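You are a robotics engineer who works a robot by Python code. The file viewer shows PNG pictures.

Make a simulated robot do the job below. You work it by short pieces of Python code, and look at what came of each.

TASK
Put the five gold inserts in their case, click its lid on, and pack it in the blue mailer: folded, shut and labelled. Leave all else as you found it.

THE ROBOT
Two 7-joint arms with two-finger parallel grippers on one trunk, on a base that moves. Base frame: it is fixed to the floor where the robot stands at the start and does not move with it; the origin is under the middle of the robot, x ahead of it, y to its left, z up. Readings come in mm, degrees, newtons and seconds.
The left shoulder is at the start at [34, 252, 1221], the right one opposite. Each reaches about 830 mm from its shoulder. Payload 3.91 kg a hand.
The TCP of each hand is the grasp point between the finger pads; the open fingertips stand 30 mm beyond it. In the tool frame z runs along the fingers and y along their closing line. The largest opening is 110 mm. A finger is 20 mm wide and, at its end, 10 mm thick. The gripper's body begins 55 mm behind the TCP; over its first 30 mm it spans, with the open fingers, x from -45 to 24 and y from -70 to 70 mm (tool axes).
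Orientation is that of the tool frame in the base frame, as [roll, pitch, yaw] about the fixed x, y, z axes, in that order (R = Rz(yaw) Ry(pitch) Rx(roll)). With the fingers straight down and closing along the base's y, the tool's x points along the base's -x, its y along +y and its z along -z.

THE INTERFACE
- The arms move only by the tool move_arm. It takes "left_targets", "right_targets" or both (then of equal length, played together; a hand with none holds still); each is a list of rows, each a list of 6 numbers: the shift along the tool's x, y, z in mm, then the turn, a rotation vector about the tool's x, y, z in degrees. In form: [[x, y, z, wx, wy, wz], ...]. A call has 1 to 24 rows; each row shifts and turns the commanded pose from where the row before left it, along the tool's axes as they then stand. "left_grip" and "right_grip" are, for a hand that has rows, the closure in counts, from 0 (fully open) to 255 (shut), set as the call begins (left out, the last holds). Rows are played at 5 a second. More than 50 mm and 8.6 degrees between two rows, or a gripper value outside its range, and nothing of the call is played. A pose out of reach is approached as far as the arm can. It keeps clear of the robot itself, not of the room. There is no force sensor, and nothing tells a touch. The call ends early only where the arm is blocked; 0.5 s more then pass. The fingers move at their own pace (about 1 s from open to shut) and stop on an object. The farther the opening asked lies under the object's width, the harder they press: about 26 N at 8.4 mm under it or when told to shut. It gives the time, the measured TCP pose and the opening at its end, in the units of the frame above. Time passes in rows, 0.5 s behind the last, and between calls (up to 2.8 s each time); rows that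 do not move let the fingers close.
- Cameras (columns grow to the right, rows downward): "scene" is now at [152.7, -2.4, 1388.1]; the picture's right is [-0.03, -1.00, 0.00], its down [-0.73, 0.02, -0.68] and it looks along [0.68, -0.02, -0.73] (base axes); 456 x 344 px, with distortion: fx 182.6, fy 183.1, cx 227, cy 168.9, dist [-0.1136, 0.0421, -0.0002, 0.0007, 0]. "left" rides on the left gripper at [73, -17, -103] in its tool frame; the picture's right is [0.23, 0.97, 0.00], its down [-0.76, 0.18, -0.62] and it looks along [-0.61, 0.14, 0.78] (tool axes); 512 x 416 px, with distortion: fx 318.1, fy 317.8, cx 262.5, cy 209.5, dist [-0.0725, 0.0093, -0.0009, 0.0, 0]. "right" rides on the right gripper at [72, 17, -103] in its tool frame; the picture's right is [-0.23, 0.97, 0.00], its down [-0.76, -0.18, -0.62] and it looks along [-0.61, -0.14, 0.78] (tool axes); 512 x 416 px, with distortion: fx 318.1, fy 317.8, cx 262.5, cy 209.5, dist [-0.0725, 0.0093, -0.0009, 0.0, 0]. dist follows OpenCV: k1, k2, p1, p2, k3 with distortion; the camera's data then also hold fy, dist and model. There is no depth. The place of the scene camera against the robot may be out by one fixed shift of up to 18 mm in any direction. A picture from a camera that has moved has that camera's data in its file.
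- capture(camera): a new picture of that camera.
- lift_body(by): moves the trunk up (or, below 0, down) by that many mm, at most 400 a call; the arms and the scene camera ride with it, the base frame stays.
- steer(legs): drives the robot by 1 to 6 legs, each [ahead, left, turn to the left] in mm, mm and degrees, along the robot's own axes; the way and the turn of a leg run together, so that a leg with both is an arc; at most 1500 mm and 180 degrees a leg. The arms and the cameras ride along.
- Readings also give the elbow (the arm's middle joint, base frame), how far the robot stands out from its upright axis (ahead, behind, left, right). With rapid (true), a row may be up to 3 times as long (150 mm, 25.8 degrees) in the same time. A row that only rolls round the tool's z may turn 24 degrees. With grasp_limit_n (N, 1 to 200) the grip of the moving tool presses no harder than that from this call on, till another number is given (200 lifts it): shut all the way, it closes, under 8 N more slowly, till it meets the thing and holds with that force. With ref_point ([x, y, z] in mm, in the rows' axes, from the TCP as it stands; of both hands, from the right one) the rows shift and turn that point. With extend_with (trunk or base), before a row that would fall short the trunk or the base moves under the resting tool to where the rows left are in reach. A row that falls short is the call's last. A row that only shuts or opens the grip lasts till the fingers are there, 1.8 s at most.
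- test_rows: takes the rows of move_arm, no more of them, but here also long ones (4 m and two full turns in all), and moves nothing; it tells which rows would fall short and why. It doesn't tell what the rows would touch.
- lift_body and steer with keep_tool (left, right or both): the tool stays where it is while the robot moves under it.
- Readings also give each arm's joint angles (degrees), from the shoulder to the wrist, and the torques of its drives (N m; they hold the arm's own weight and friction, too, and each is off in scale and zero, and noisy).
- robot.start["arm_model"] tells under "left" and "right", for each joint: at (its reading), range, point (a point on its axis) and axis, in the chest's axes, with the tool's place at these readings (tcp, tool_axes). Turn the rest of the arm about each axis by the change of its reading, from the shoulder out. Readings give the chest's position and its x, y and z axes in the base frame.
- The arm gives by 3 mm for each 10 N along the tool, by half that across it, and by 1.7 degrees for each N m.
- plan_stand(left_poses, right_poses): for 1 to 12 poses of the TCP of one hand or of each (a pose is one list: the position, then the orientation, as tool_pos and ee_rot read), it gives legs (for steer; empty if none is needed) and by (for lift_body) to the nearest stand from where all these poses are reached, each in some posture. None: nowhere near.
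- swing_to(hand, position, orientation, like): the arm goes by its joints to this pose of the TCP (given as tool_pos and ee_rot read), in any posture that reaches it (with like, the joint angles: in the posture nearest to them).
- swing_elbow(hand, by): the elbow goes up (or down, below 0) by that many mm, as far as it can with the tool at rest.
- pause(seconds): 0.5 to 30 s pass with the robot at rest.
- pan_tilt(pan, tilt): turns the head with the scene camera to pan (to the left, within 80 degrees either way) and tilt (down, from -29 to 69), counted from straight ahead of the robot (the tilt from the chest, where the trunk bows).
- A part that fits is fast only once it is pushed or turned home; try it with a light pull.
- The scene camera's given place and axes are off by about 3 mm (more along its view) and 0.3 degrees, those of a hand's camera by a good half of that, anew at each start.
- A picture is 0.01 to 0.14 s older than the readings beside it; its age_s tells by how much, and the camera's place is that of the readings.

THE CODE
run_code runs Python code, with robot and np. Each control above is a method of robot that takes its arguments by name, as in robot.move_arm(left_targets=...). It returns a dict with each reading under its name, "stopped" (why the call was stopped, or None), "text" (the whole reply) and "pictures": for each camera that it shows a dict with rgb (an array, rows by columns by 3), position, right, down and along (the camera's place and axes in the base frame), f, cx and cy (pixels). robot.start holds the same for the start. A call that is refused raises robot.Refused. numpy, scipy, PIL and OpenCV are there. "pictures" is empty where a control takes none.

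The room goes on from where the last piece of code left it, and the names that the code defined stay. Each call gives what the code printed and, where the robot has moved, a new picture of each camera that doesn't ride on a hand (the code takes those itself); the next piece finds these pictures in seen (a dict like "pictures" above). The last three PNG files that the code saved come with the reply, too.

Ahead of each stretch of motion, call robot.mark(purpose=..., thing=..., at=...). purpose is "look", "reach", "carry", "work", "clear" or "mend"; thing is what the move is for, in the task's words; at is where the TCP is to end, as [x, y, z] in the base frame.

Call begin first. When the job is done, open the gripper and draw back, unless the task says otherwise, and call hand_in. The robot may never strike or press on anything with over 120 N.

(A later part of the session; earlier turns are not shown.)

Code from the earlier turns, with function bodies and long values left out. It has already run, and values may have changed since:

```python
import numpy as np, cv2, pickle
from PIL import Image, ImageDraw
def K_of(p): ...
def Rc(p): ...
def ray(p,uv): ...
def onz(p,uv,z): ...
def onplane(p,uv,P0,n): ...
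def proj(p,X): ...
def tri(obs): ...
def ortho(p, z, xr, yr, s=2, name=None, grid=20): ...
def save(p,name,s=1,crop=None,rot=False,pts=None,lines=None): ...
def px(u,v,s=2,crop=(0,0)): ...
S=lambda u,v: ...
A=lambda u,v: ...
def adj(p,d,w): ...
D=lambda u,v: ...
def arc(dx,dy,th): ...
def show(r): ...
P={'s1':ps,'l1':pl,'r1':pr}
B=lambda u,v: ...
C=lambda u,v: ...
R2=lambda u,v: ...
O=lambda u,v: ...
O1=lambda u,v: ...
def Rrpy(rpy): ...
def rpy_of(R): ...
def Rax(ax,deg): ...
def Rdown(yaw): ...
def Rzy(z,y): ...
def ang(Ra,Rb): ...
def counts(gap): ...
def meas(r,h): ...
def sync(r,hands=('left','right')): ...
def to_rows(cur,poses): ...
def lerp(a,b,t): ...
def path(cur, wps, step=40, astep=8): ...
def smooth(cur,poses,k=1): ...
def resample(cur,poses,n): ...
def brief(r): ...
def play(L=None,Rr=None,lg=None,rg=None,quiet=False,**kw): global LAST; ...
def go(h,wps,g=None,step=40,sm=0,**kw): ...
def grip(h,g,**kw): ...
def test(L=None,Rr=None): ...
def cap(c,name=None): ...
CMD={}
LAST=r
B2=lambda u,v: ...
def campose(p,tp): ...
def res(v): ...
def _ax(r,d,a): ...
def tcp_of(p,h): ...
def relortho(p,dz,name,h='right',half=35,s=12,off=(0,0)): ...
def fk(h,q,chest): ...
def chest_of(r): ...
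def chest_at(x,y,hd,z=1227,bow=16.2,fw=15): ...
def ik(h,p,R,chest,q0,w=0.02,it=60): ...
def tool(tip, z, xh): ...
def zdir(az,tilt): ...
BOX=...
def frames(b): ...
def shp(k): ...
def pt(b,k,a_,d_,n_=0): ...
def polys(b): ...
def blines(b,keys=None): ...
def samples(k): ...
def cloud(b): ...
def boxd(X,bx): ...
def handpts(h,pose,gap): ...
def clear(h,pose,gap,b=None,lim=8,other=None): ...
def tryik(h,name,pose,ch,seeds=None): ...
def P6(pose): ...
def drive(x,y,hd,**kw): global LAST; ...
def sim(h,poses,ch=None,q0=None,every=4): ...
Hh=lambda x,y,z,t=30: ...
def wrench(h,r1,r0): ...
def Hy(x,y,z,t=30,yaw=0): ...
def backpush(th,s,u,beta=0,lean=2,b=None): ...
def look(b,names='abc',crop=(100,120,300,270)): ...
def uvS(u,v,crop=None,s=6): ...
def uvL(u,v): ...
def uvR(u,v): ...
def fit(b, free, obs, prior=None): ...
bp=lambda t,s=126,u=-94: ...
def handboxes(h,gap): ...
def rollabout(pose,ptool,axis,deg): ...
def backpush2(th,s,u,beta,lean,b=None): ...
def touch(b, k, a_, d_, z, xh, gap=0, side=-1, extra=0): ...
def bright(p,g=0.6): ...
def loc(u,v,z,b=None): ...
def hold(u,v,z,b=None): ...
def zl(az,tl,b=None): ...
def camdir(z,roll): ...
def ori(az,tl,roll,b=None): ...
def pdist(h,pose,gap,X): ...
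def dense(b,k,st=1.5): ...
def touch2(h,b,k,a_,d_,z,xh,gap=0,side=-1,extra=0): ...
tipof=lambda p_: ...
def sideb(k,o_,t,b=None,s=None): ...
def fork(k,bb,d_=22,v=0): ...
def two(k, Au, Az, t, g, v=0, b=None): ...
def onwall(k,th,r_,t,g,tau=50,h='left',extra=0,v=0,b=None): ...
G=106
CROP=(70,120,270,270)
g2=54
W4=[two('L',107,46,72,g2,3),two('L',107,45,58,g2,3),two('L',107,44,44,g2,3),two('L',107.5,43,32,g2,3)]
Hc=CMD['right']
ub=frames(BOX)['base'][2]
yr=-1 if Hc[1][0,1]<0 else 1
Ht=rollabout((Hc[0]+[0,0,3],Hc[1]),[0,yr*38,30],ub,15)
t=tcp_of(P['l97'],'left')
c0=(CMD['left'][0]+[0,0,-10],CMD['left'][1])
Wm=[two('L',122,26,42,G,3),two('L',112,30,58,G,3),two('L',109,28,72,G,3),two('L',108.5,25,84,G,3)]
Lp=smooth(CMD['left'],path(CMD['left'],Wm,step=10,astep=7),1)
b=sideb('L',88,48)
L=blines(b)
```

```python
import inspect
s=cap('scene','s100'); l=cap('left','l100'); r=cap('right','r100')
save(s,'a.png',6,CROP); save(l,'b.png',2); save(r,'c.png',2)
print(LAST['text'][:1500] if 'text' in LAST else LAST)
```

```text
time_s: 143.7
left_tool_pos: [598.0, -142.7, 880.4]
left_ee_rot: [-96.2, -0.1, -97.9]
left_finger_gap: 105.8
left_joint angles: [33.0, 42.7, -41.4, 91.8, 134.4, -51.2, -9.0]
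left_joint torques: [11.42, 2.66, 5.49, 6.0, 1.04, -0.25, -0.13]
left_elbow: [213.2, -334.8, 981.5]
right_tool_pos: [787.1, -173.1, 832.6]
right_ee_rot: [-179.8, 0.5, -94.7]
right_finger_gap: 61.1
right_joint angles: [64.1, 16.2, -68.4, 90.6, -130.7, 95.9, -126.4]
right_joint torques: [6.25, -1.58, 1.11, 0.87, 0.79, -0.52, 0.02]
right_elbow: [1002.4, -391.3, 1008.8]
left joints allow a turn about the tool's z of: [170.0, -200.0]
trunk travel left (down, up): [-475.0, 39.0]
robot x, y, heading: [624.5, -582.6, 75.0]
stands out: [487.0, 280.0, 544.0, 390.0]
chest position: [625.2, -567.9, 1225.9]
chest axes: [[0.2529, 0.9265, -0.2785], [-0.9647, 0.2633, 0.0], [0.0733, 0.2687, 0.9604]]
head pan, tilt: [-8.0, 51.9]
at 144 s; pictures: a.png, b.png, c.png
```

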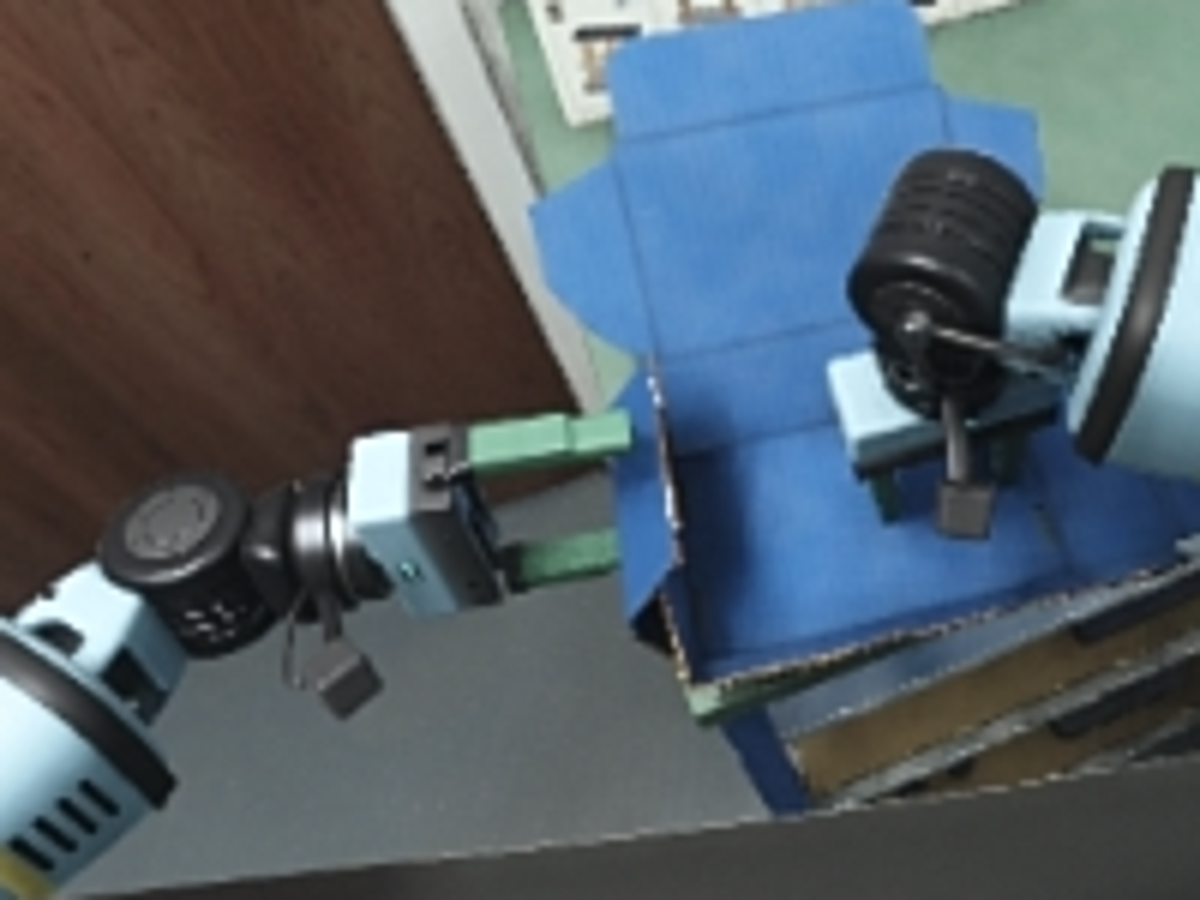

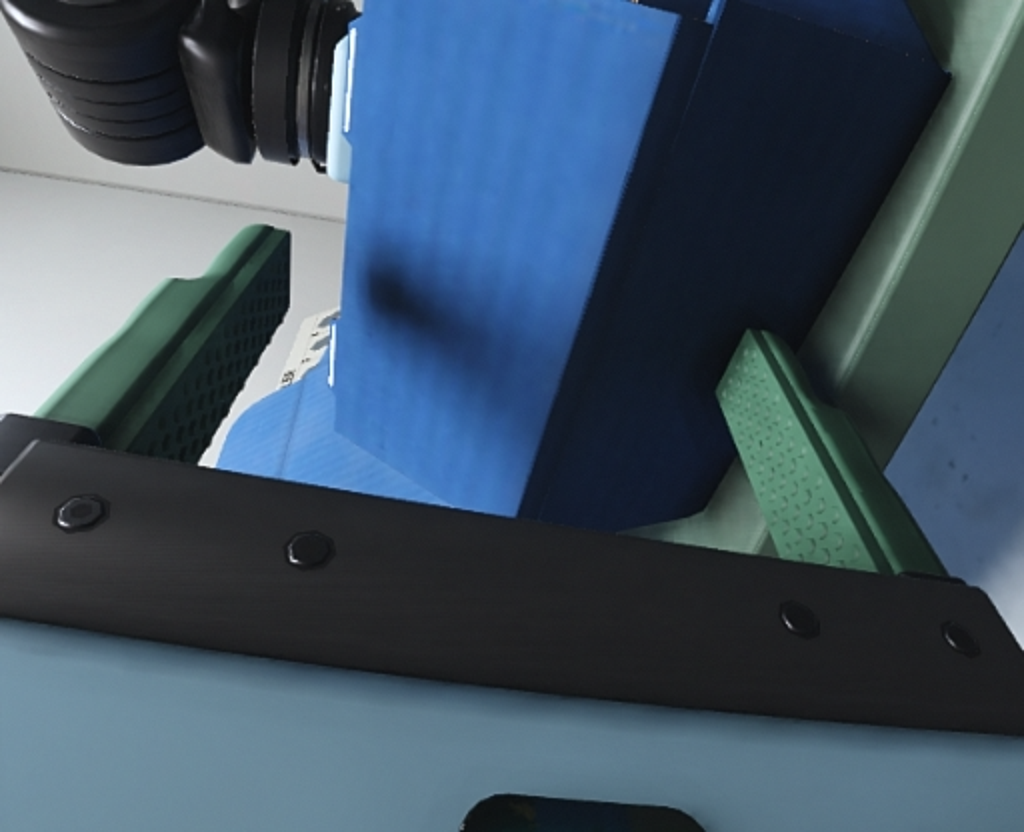

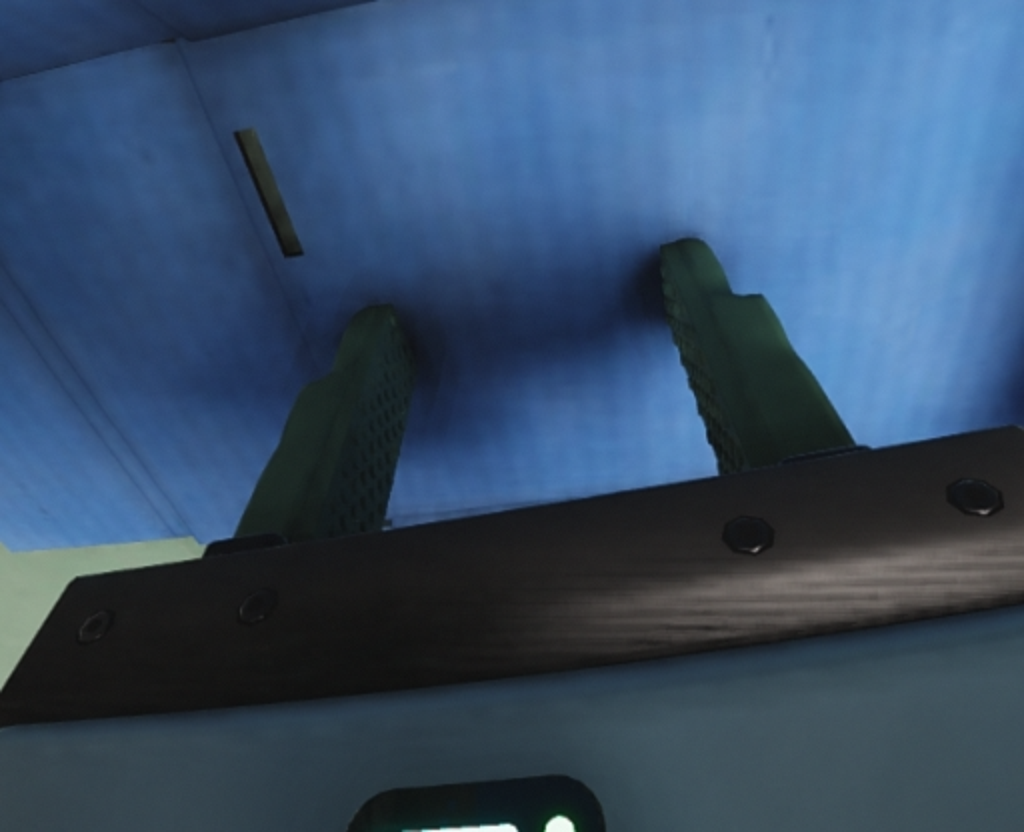

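```python
b=sideb('L',80,42)
L=blines(b)
save(P['s100'],'a.png',6,CROP,lines=L); save(P['l100'],'b.png',2,lines=L); save(P['r100'],'c.png',2,lines=L)
```

```text
at 144 s; pictures: a.png, b.png, c.png
```

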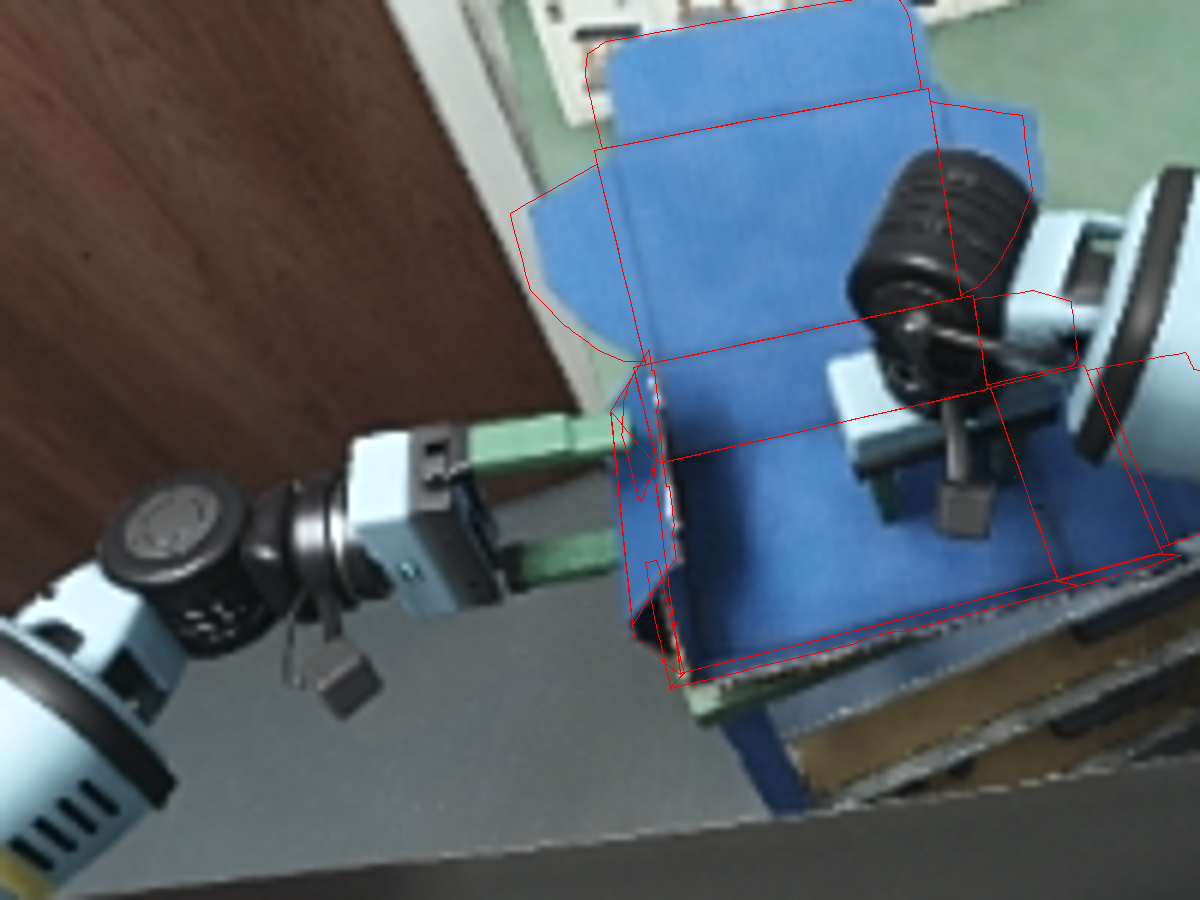

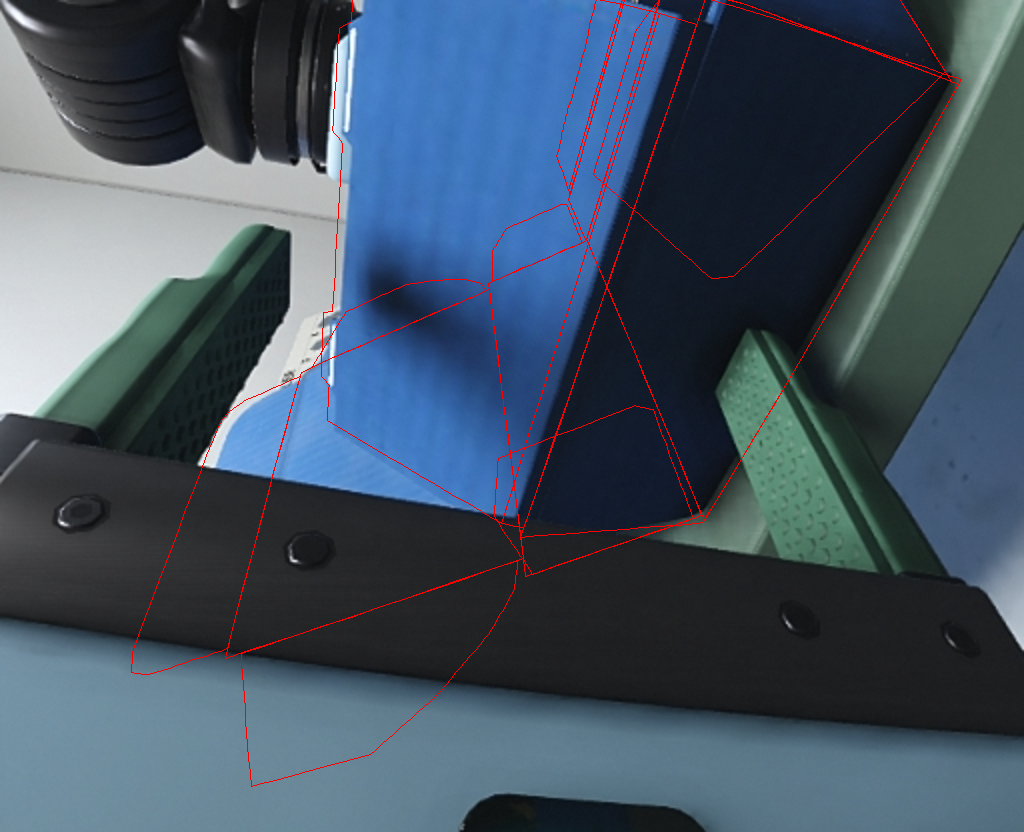

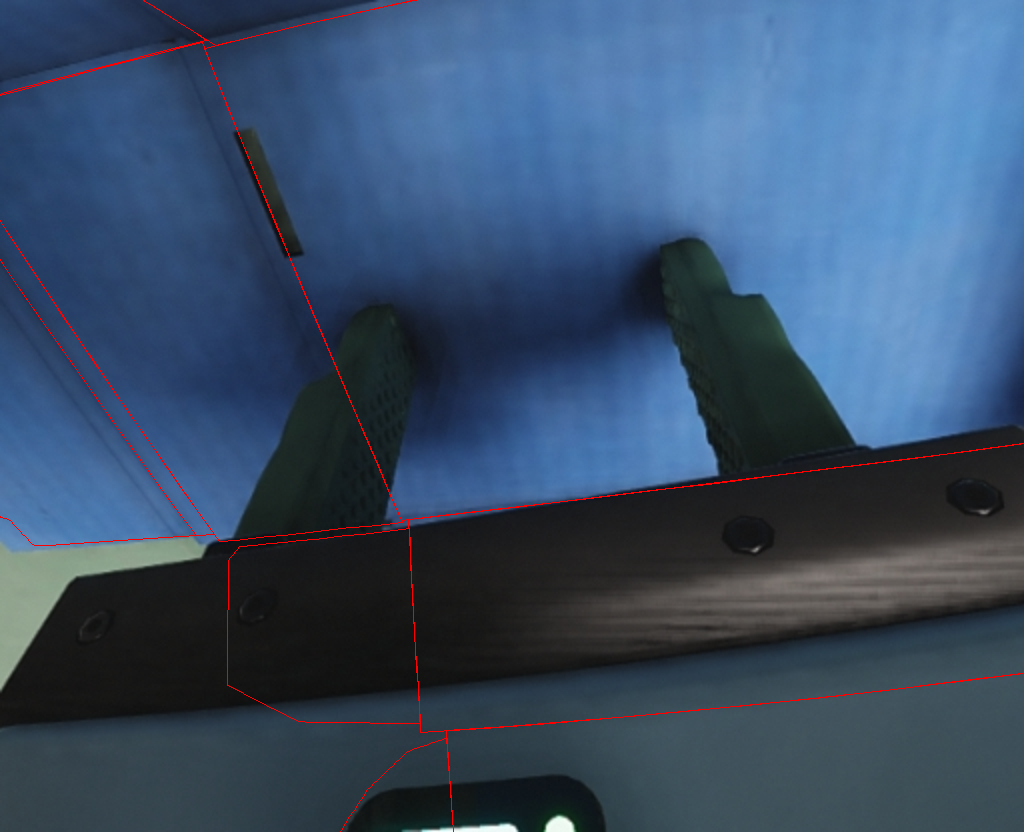

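```python
obs=[('s100','lid',-97.5,130,uvS(617,143)),('s100','lid',97.5,130,uvS(942,87)),('s100','dustL',104,54,uvS(530,205)),('s100','front',-105.2,62,uvS(690,688)),('s100','lid',-97.5,0,uvS(655,360)),
('r100','base',107.5,-67,uvL(180,42)),
('l100','oL',-68,0,uvL(948,74)),('l100','oL',68,0,uvL(706,512)),('l100','iL',60.5,61.5,uvL(335,430)),('l100','iL',45,64.5,uvL(331,385)),('l100','iL',24,64.5,uvL(333,322)),('l100','iL',-24,64.5,uvL(345,130)),('l100','iL',-45,64.5,uvL(350,30)),('l100','iL',-64,0,uvL(682,15)),('l100','sL',-64,0,uvL(710,25))]
b=fit(sideb('L',80,42),['x','y','yaw','z','ry','front','back','lid','oL','sL','iL'],obs,{'z':2,'ry':1})
L=blines(b)
save(P['s100'],'a.png',6,CROP,lines=L); save(P['l100'],'b.png',2,lines=L); save(P['r100'],'c.png',2,lines=L)
```

```text
{'x': '736.9±1.5', 'y': '-166.1±1.3', 'yaw': '-8.2±0.3', 'z': '-1.3±1.6', 'ry': '1.2±0.7', 'front': '60.5±1.9', 'back': '51.4±8.1', 'lid': '-2.5±12.5', 'oL': '72.9±1.4', 'sL': '0.4±7.3', 'iL': '48.2±6.9'} res [1.  0.6 0.1 0.4 1.6 0.2 1.2 2.5 0.4 0.9 0.7 2.4 0.7 0.7 0.4]
at 144 s; pictures: a.png, b.png, c.png
```

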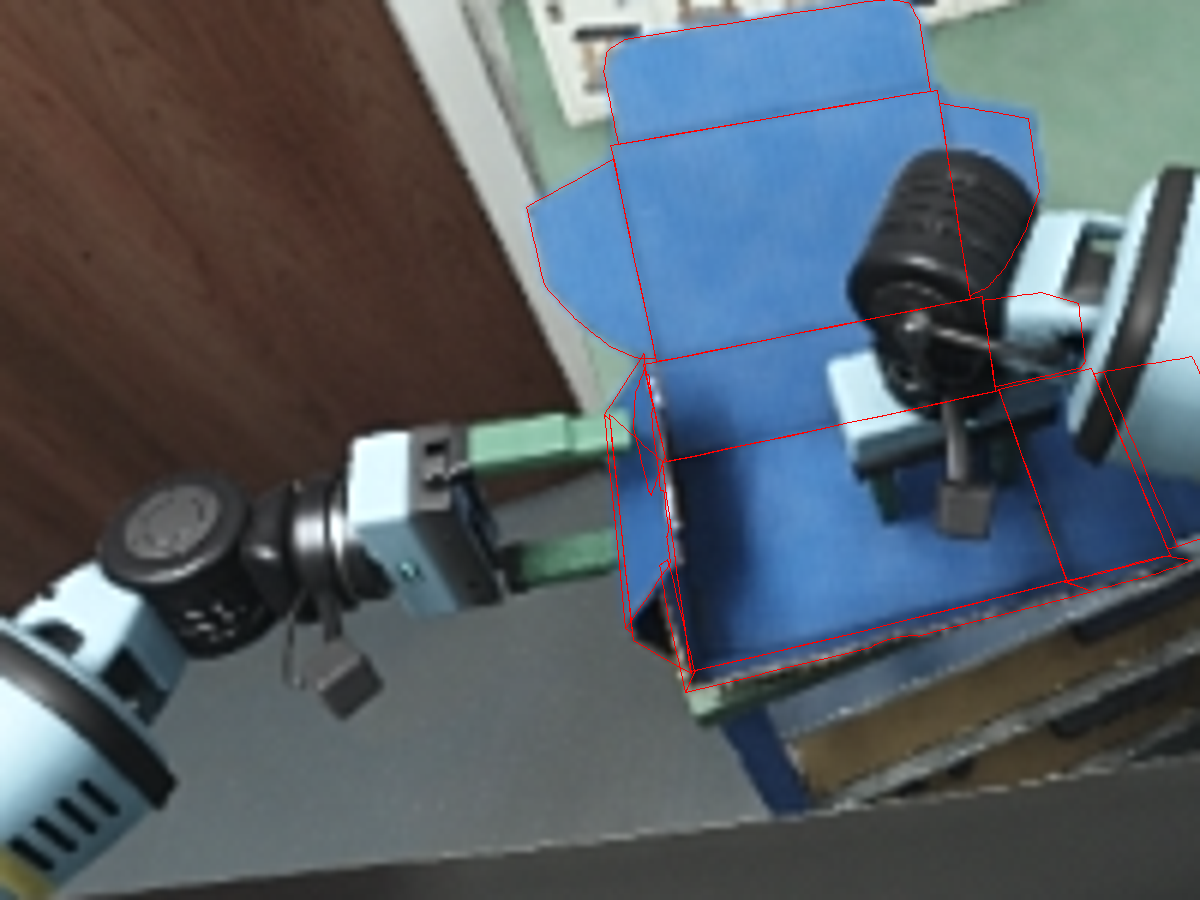

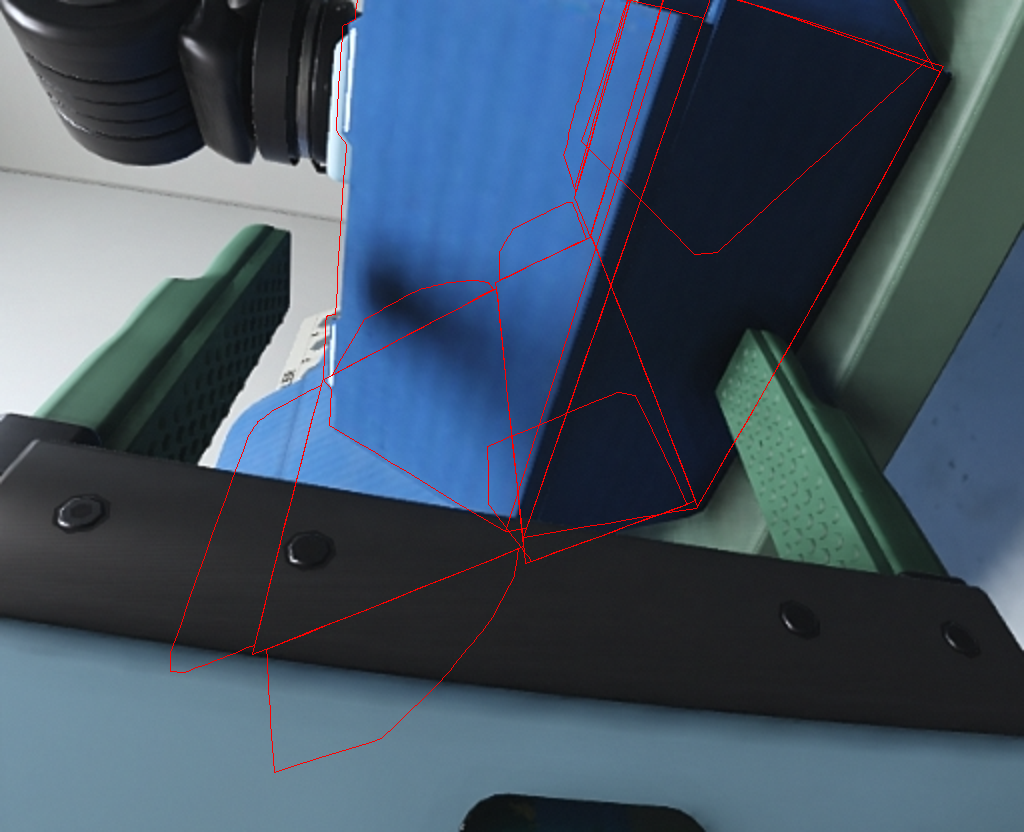

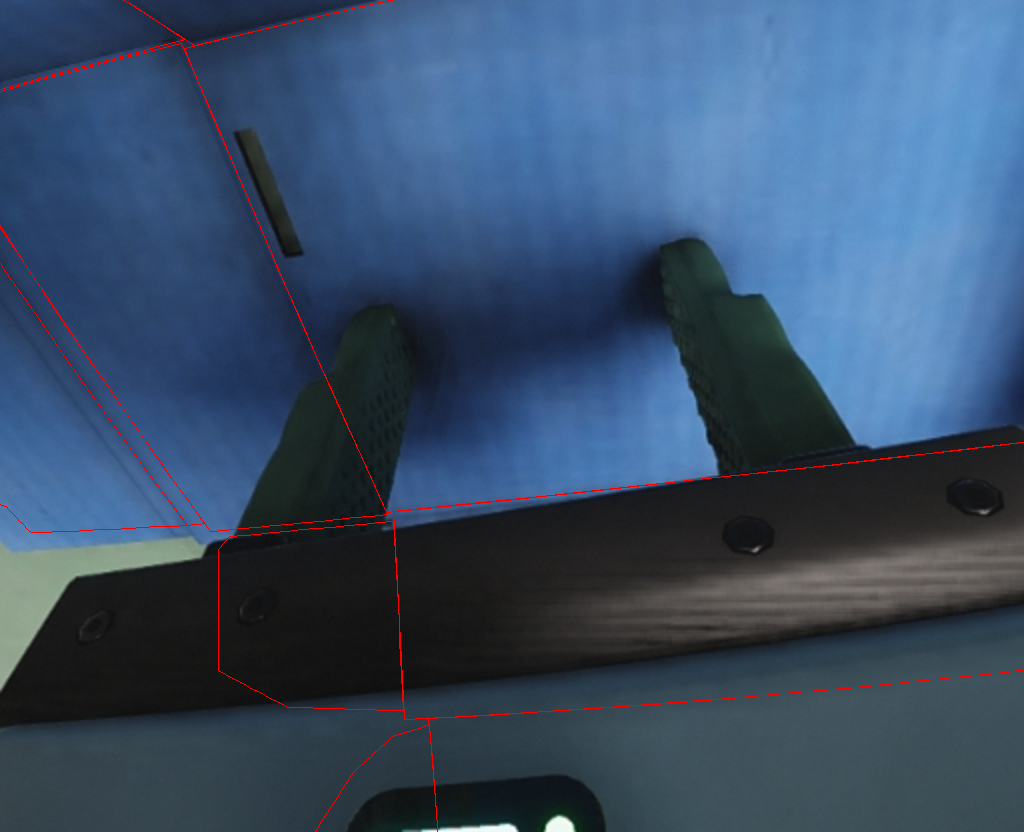

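```python
BOX.update(x=736.0,y=-165.6,yaw=-8.3,front=60.5,back=52)
def inbox(p_,b=None):
    o,U,V,N=frames(b or BOX)['base']; return np.round(np.array([U,V,N])@(np.array(p_)-o),1)
def tips(h,g=None,r=None):
    r=r or LAST; p_,R=meas(r,h); g=r[h+'_finger_gap'] if g is None else g
    return [inbox(p_+R@[0,s*g/2,30]) for s in(-1,1)]
print(tips('left'),tips('right'), inbox(tipof(CMD['left'])))
W=[two('L',111,50.5,80,54,3),two('L',111,50,60,54,2),(*two('L',111,50,38,54,0),40,6)]
Pp=path(CMD['left'],W)
for p_ in Pp[::2]+[Pp[-1]]: print(clear('left',p_,54,None,8,('right',meas(LAST,'right'),62)))
test(L=Pp); sim('left',Pp)
```

```text
[array([-104.3,    3.1,  128.8]), array([-115.7,    2.8,   23.6])] [array([82.2,  2.1,  1.7]), array([21.2, -1.7,  1.5])] [-107.6    3.4   77.7]
[]
[]
[]
[]
['OTHER:tip- 39']
every row is in reach
   0 [ 33  43 -40  95 127 -50  -2] el [ 208 -334  980] 
   4 [ 47  48 -53 107  92 -48  38] el [ 203 -287 1022] 
   7 [ 57  44 -60 111  75 -60  59] el [ 229 -253 1036]
at 144 s; pictures: scene
```

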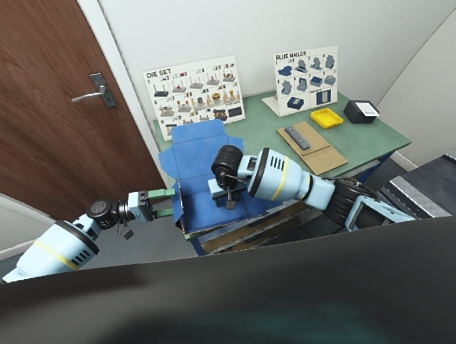

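```python
robot.mark(purpose='work',thing='left side wall of the blue mailer',at=[float(x) for x in Pp[-1][0]])
r0=grip('left',54,quiet=True)
Pp=path(CMD['left'],[two('L',110.5,50,60,54,2),(*two('L',110.5,50,38,54,0),40,6)])
r1=play(L=Pp)
print(tips('left'))
b=sideb('L',85,70)
def look(b=None,crop=None):
    L=blines(b) if b is not None else None; k=str(len(P))
    save(cap('scene','s'+k),'a.png',6,crop or CROP,lines=L)
    save(cap('left','l'+k),'b.png',2,lines=L)
    save(cap('right','r'+k),'c.png',2,rot=True,lines=L); print('pics',k); return k
look()
```

```text
t=146.3 stop=None
 l [ 628.  -149.5  891.3] [-141.9    0.3  -98. ] gap 54.1  err [-1.4  0.6  0. ] 0.4deg q=[ 66  47 -73 111  78 -52  61] tq=[12.1  0.9  4.8  2.3  0.   0.  -0.1]
 r [ 786.7 -173.1  832.6] [-179.8    0.5  -94.7] gap 61.4  err [ 0.7  1.9 11.1] 0.6deg q=[  64   16  -68   91 -131   96 -126] tq=[ 5.7 -1.   1.2  0.9  0.8 -0.3 -0. ]
[array([-69.4,   0.6,  83.4]), array([-112. ,    0.5,   50. ])]
pics 104
at 146 s; pictures: scene, a.png, b.png, c.png
```

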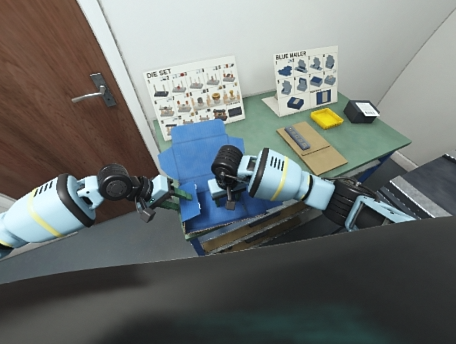

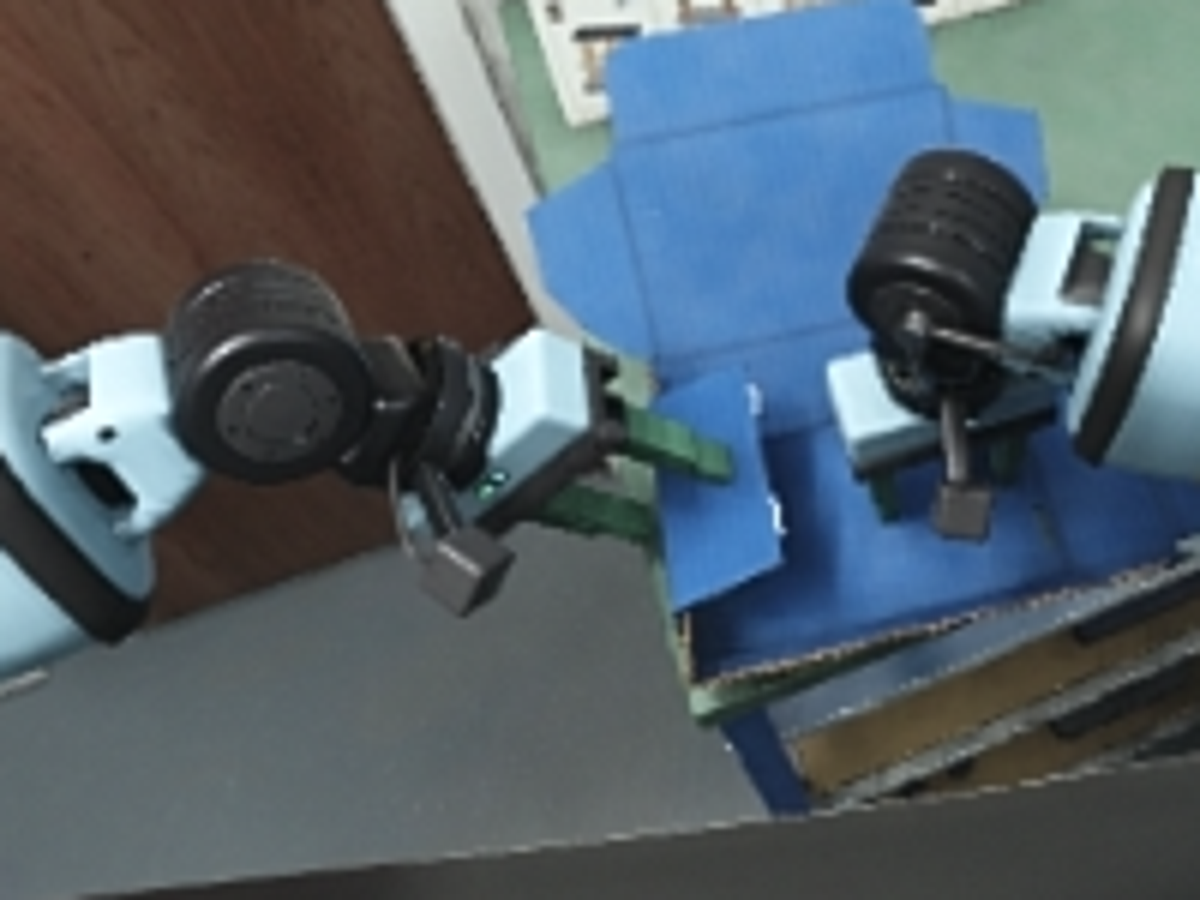

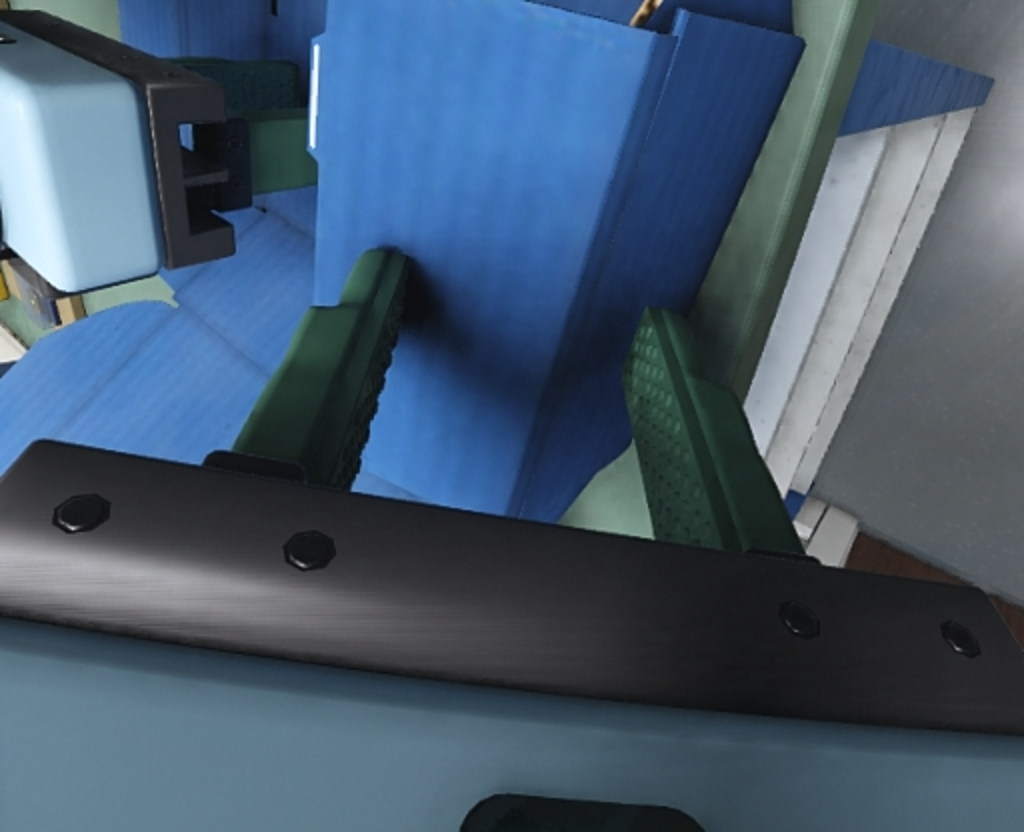

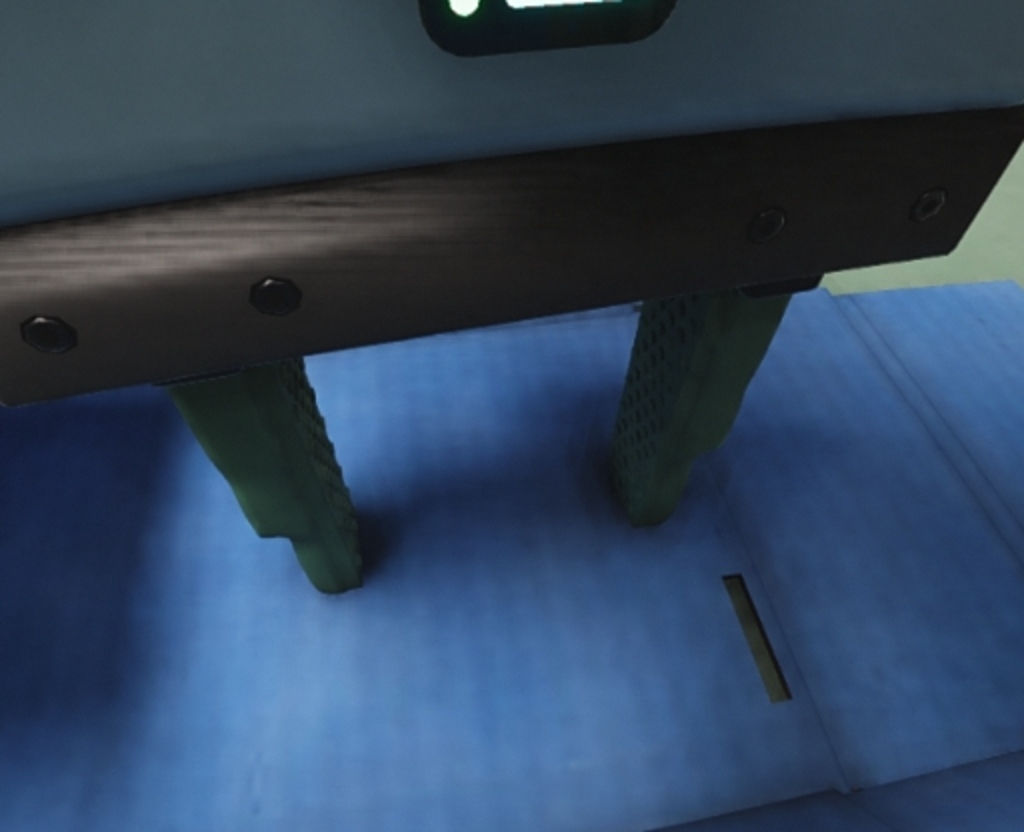

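```python
obs=[('s104','lid',-97.5,130,uvS(616,143)),('s104','lid',97.5,130,uvS(944,87)),('s104','front',-105.2,62,uvS(690,686)),('s104','iL',-60.5,61.5,uvS(781,564)),('s104','iL',60.5,61.5,uvS(741,367)),
('r104','base',107.5,-67,uvR(844,790)),
('l104','oL',-68,0,uvL(803,41)),('l104','oL',-68,63.5,uvL(678,10)),('l104','iL',-24,64.5,uvL(310,147)),('l104','iL',-45,64.5,uvL(313,42)),('l104','iL',-64,0,uvL(655,34)),('l104','sL',-64,0,uvL(676,38))]
b=fit(sideb('L',85,70),['x','y','yaw','front','back','oL','sL','iL'],obs,{'x':2,'y':2})
robot.mark(purpose='work',thing='left side wall of the blue mailer',at=[float(x) for x in two('L',110,48,27,54,0)[0]])
r2=play(L=path(CMD['left'],[(*two('L',110,48,27,54,0),40,3)]))
print(tips('left'),wrench('left',r2,r1))
look()
```

```text
{'x': '737.1±1.1', 'y': '-166.1±0.9', 'yaw': '-9.2±0.3', 'front': '61.5±1.7', 'back': '50.2±3.0', 'oL': '93.0±0.9', 'sL': '4.6±7.4', 'iL': '61.4±7.0'} res [0.8 0.5 2.5 0.2 2.2 0.2 0.7 1.6 0.6 0.3 0.4 1.4]
t=147.5 stop=None
 l [ 638.8 -150.5  893.1] [-152.1    0.4  -98. ] gap 54.9  err [1.3 0.7 5.1] 1.0deg q=[ 71  42 -75 111  72 -63  70] tq=[10.8  0.5  2.2  1.2 -0.4 -0.7 -0.1]
 r [ 786.7 -173.2  832.6] [-179.8    0.6  -94.7] gap 61.4  err [ 0.7  1.8 11.1] 0.7deg q=[  64   16  -68   91 -131   96 -126] tq=[ 5.7 -0.5  0.9  1.1  1.1 -0.2  0. ]
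[array([-60.1,   1.2,  78.4]), array([-108.6,    1.1,   52.7])] [ 0.2 -0.6  6.4]
pics 107
at 148 s; pictures: scene, a.png, b.png, c.png
```

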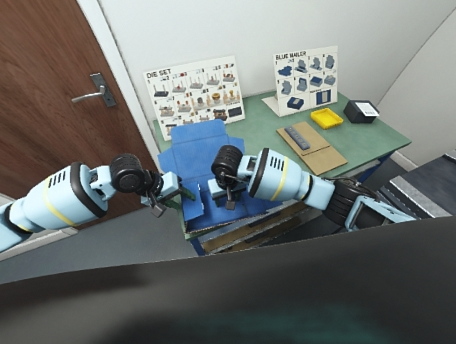

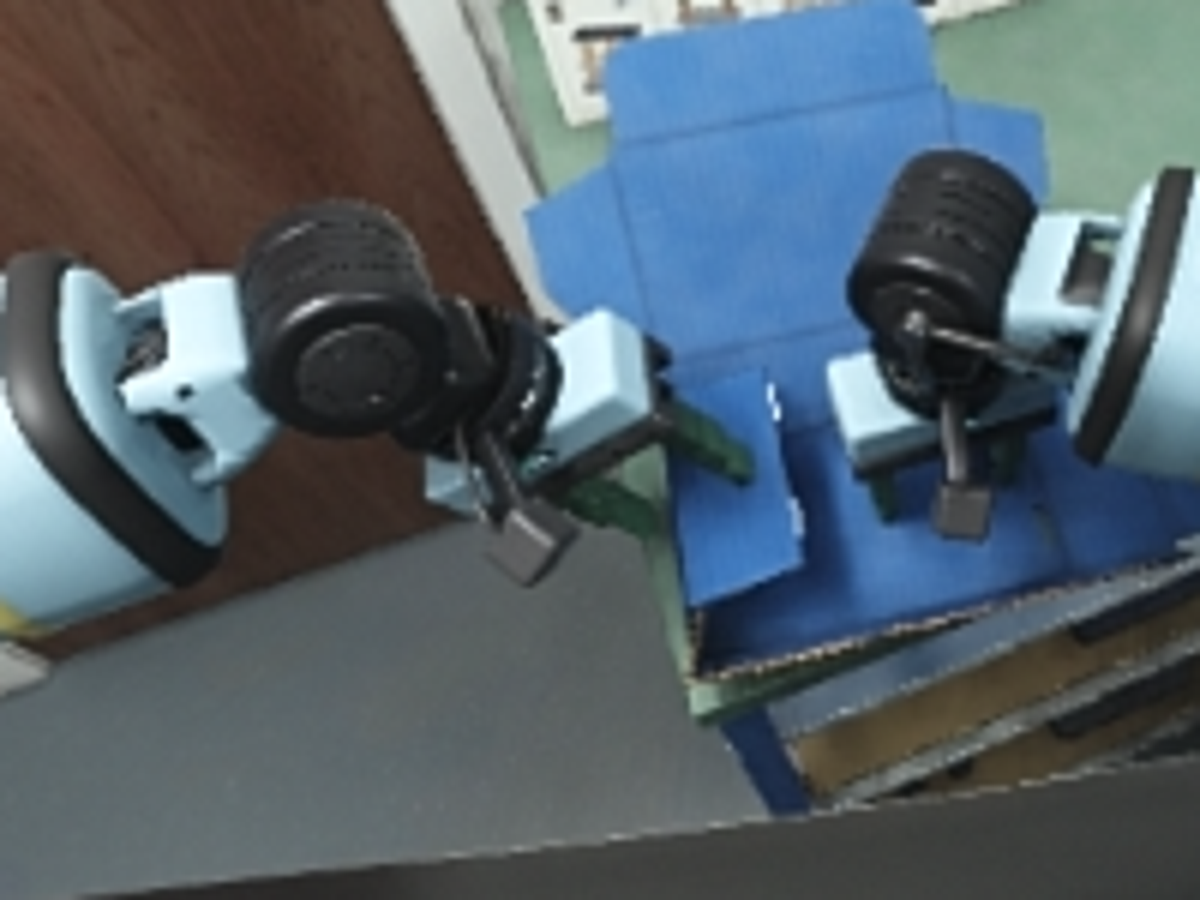

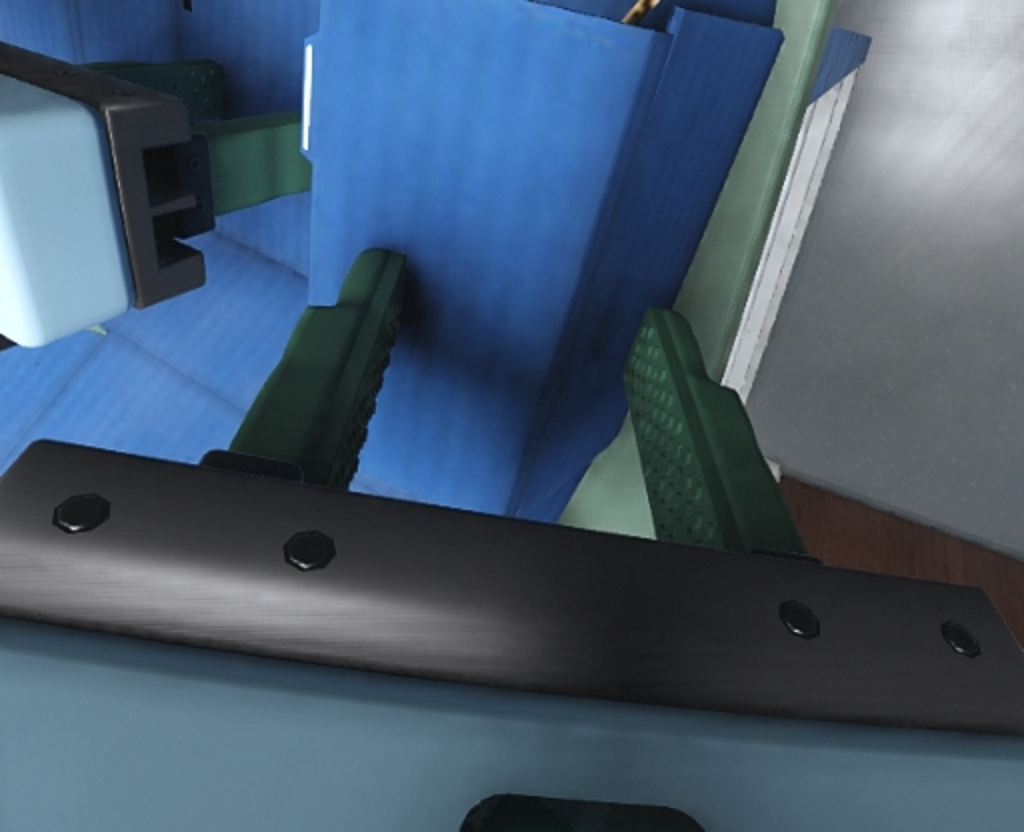

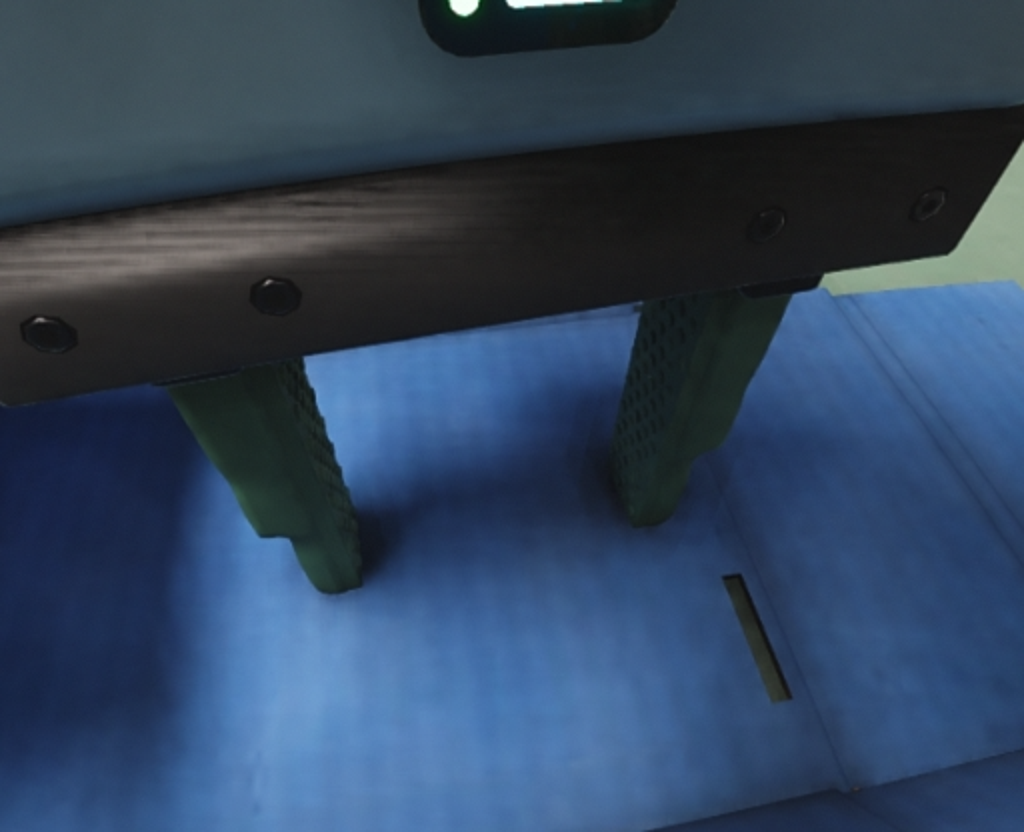

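```python
obs=[('s107','lid',-97.5,130,uvS(614,147)),('s107','lid',97.5,130,uvS(946,89)),('s107','front',-105.2,62,uvS(692,682)),('s107','iL',-60.5,61.5,uvS(803,564)),('s107','iL',60.5,61.5,uvS(760,367)),
('r107','base',107.5,-67,uvR(844,790)),('l107','lid',97.5,0,uvL(108,335)),
('l107','oL',-68,0,uvL(782,33)),('l107','oL',-68,63.5,uvL(674,8)),('l107','iL',-24,64.5,uvL(303,148)),('l107','iL',-45,64.5,uvL(305,43)),('l107','iL',-64,0,uvL(652,30)),('l107','sL',-64,0,uvL(672,36))]
b=fit(sideb('L',95,70),['x','y','yaw','front','back','lid','oL','sL','iL'],obs,{'x':2,'y':2,'lid':3})
L=blines(b)
save(P['s107'],'a.png',6,CROP,lines=L); save(P['l107'],'b.png',2,lines=L)
a=Image.fromarray(P['s104']['rgb']).crop((150,110,260,245)).resize((880,1080),Image.BICUBIC); c=Image.fromarray(P['s107']['rgb']).crop((150,110,260,245)).resize((880,1080),Image.BICUBIC)
I=Image.new('RGB',(1760,1080)); I.paste(a,(0,0)); I.paste(c,(880,0)); I.save('c.png')
```

```text
{'x': '736.5±1.2', 'y': '-165.3±1.1', 'yaw': '-8.8±0.3', 'front': '61.9±1.8', 'back': '57.3±2.1', 'lid': '-0.9±2.7', 'oL': '98.7±0.8', 'sL': '9.6±7.1', 'iL': '60.0±6.9'} res [2.1 0.6 3.  0.4 2.  0.3 1.6 0.8 1.6 0.7 0.3 0.6 1.2]
at 148 s; pictures: a.png, b.png, c.png
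```

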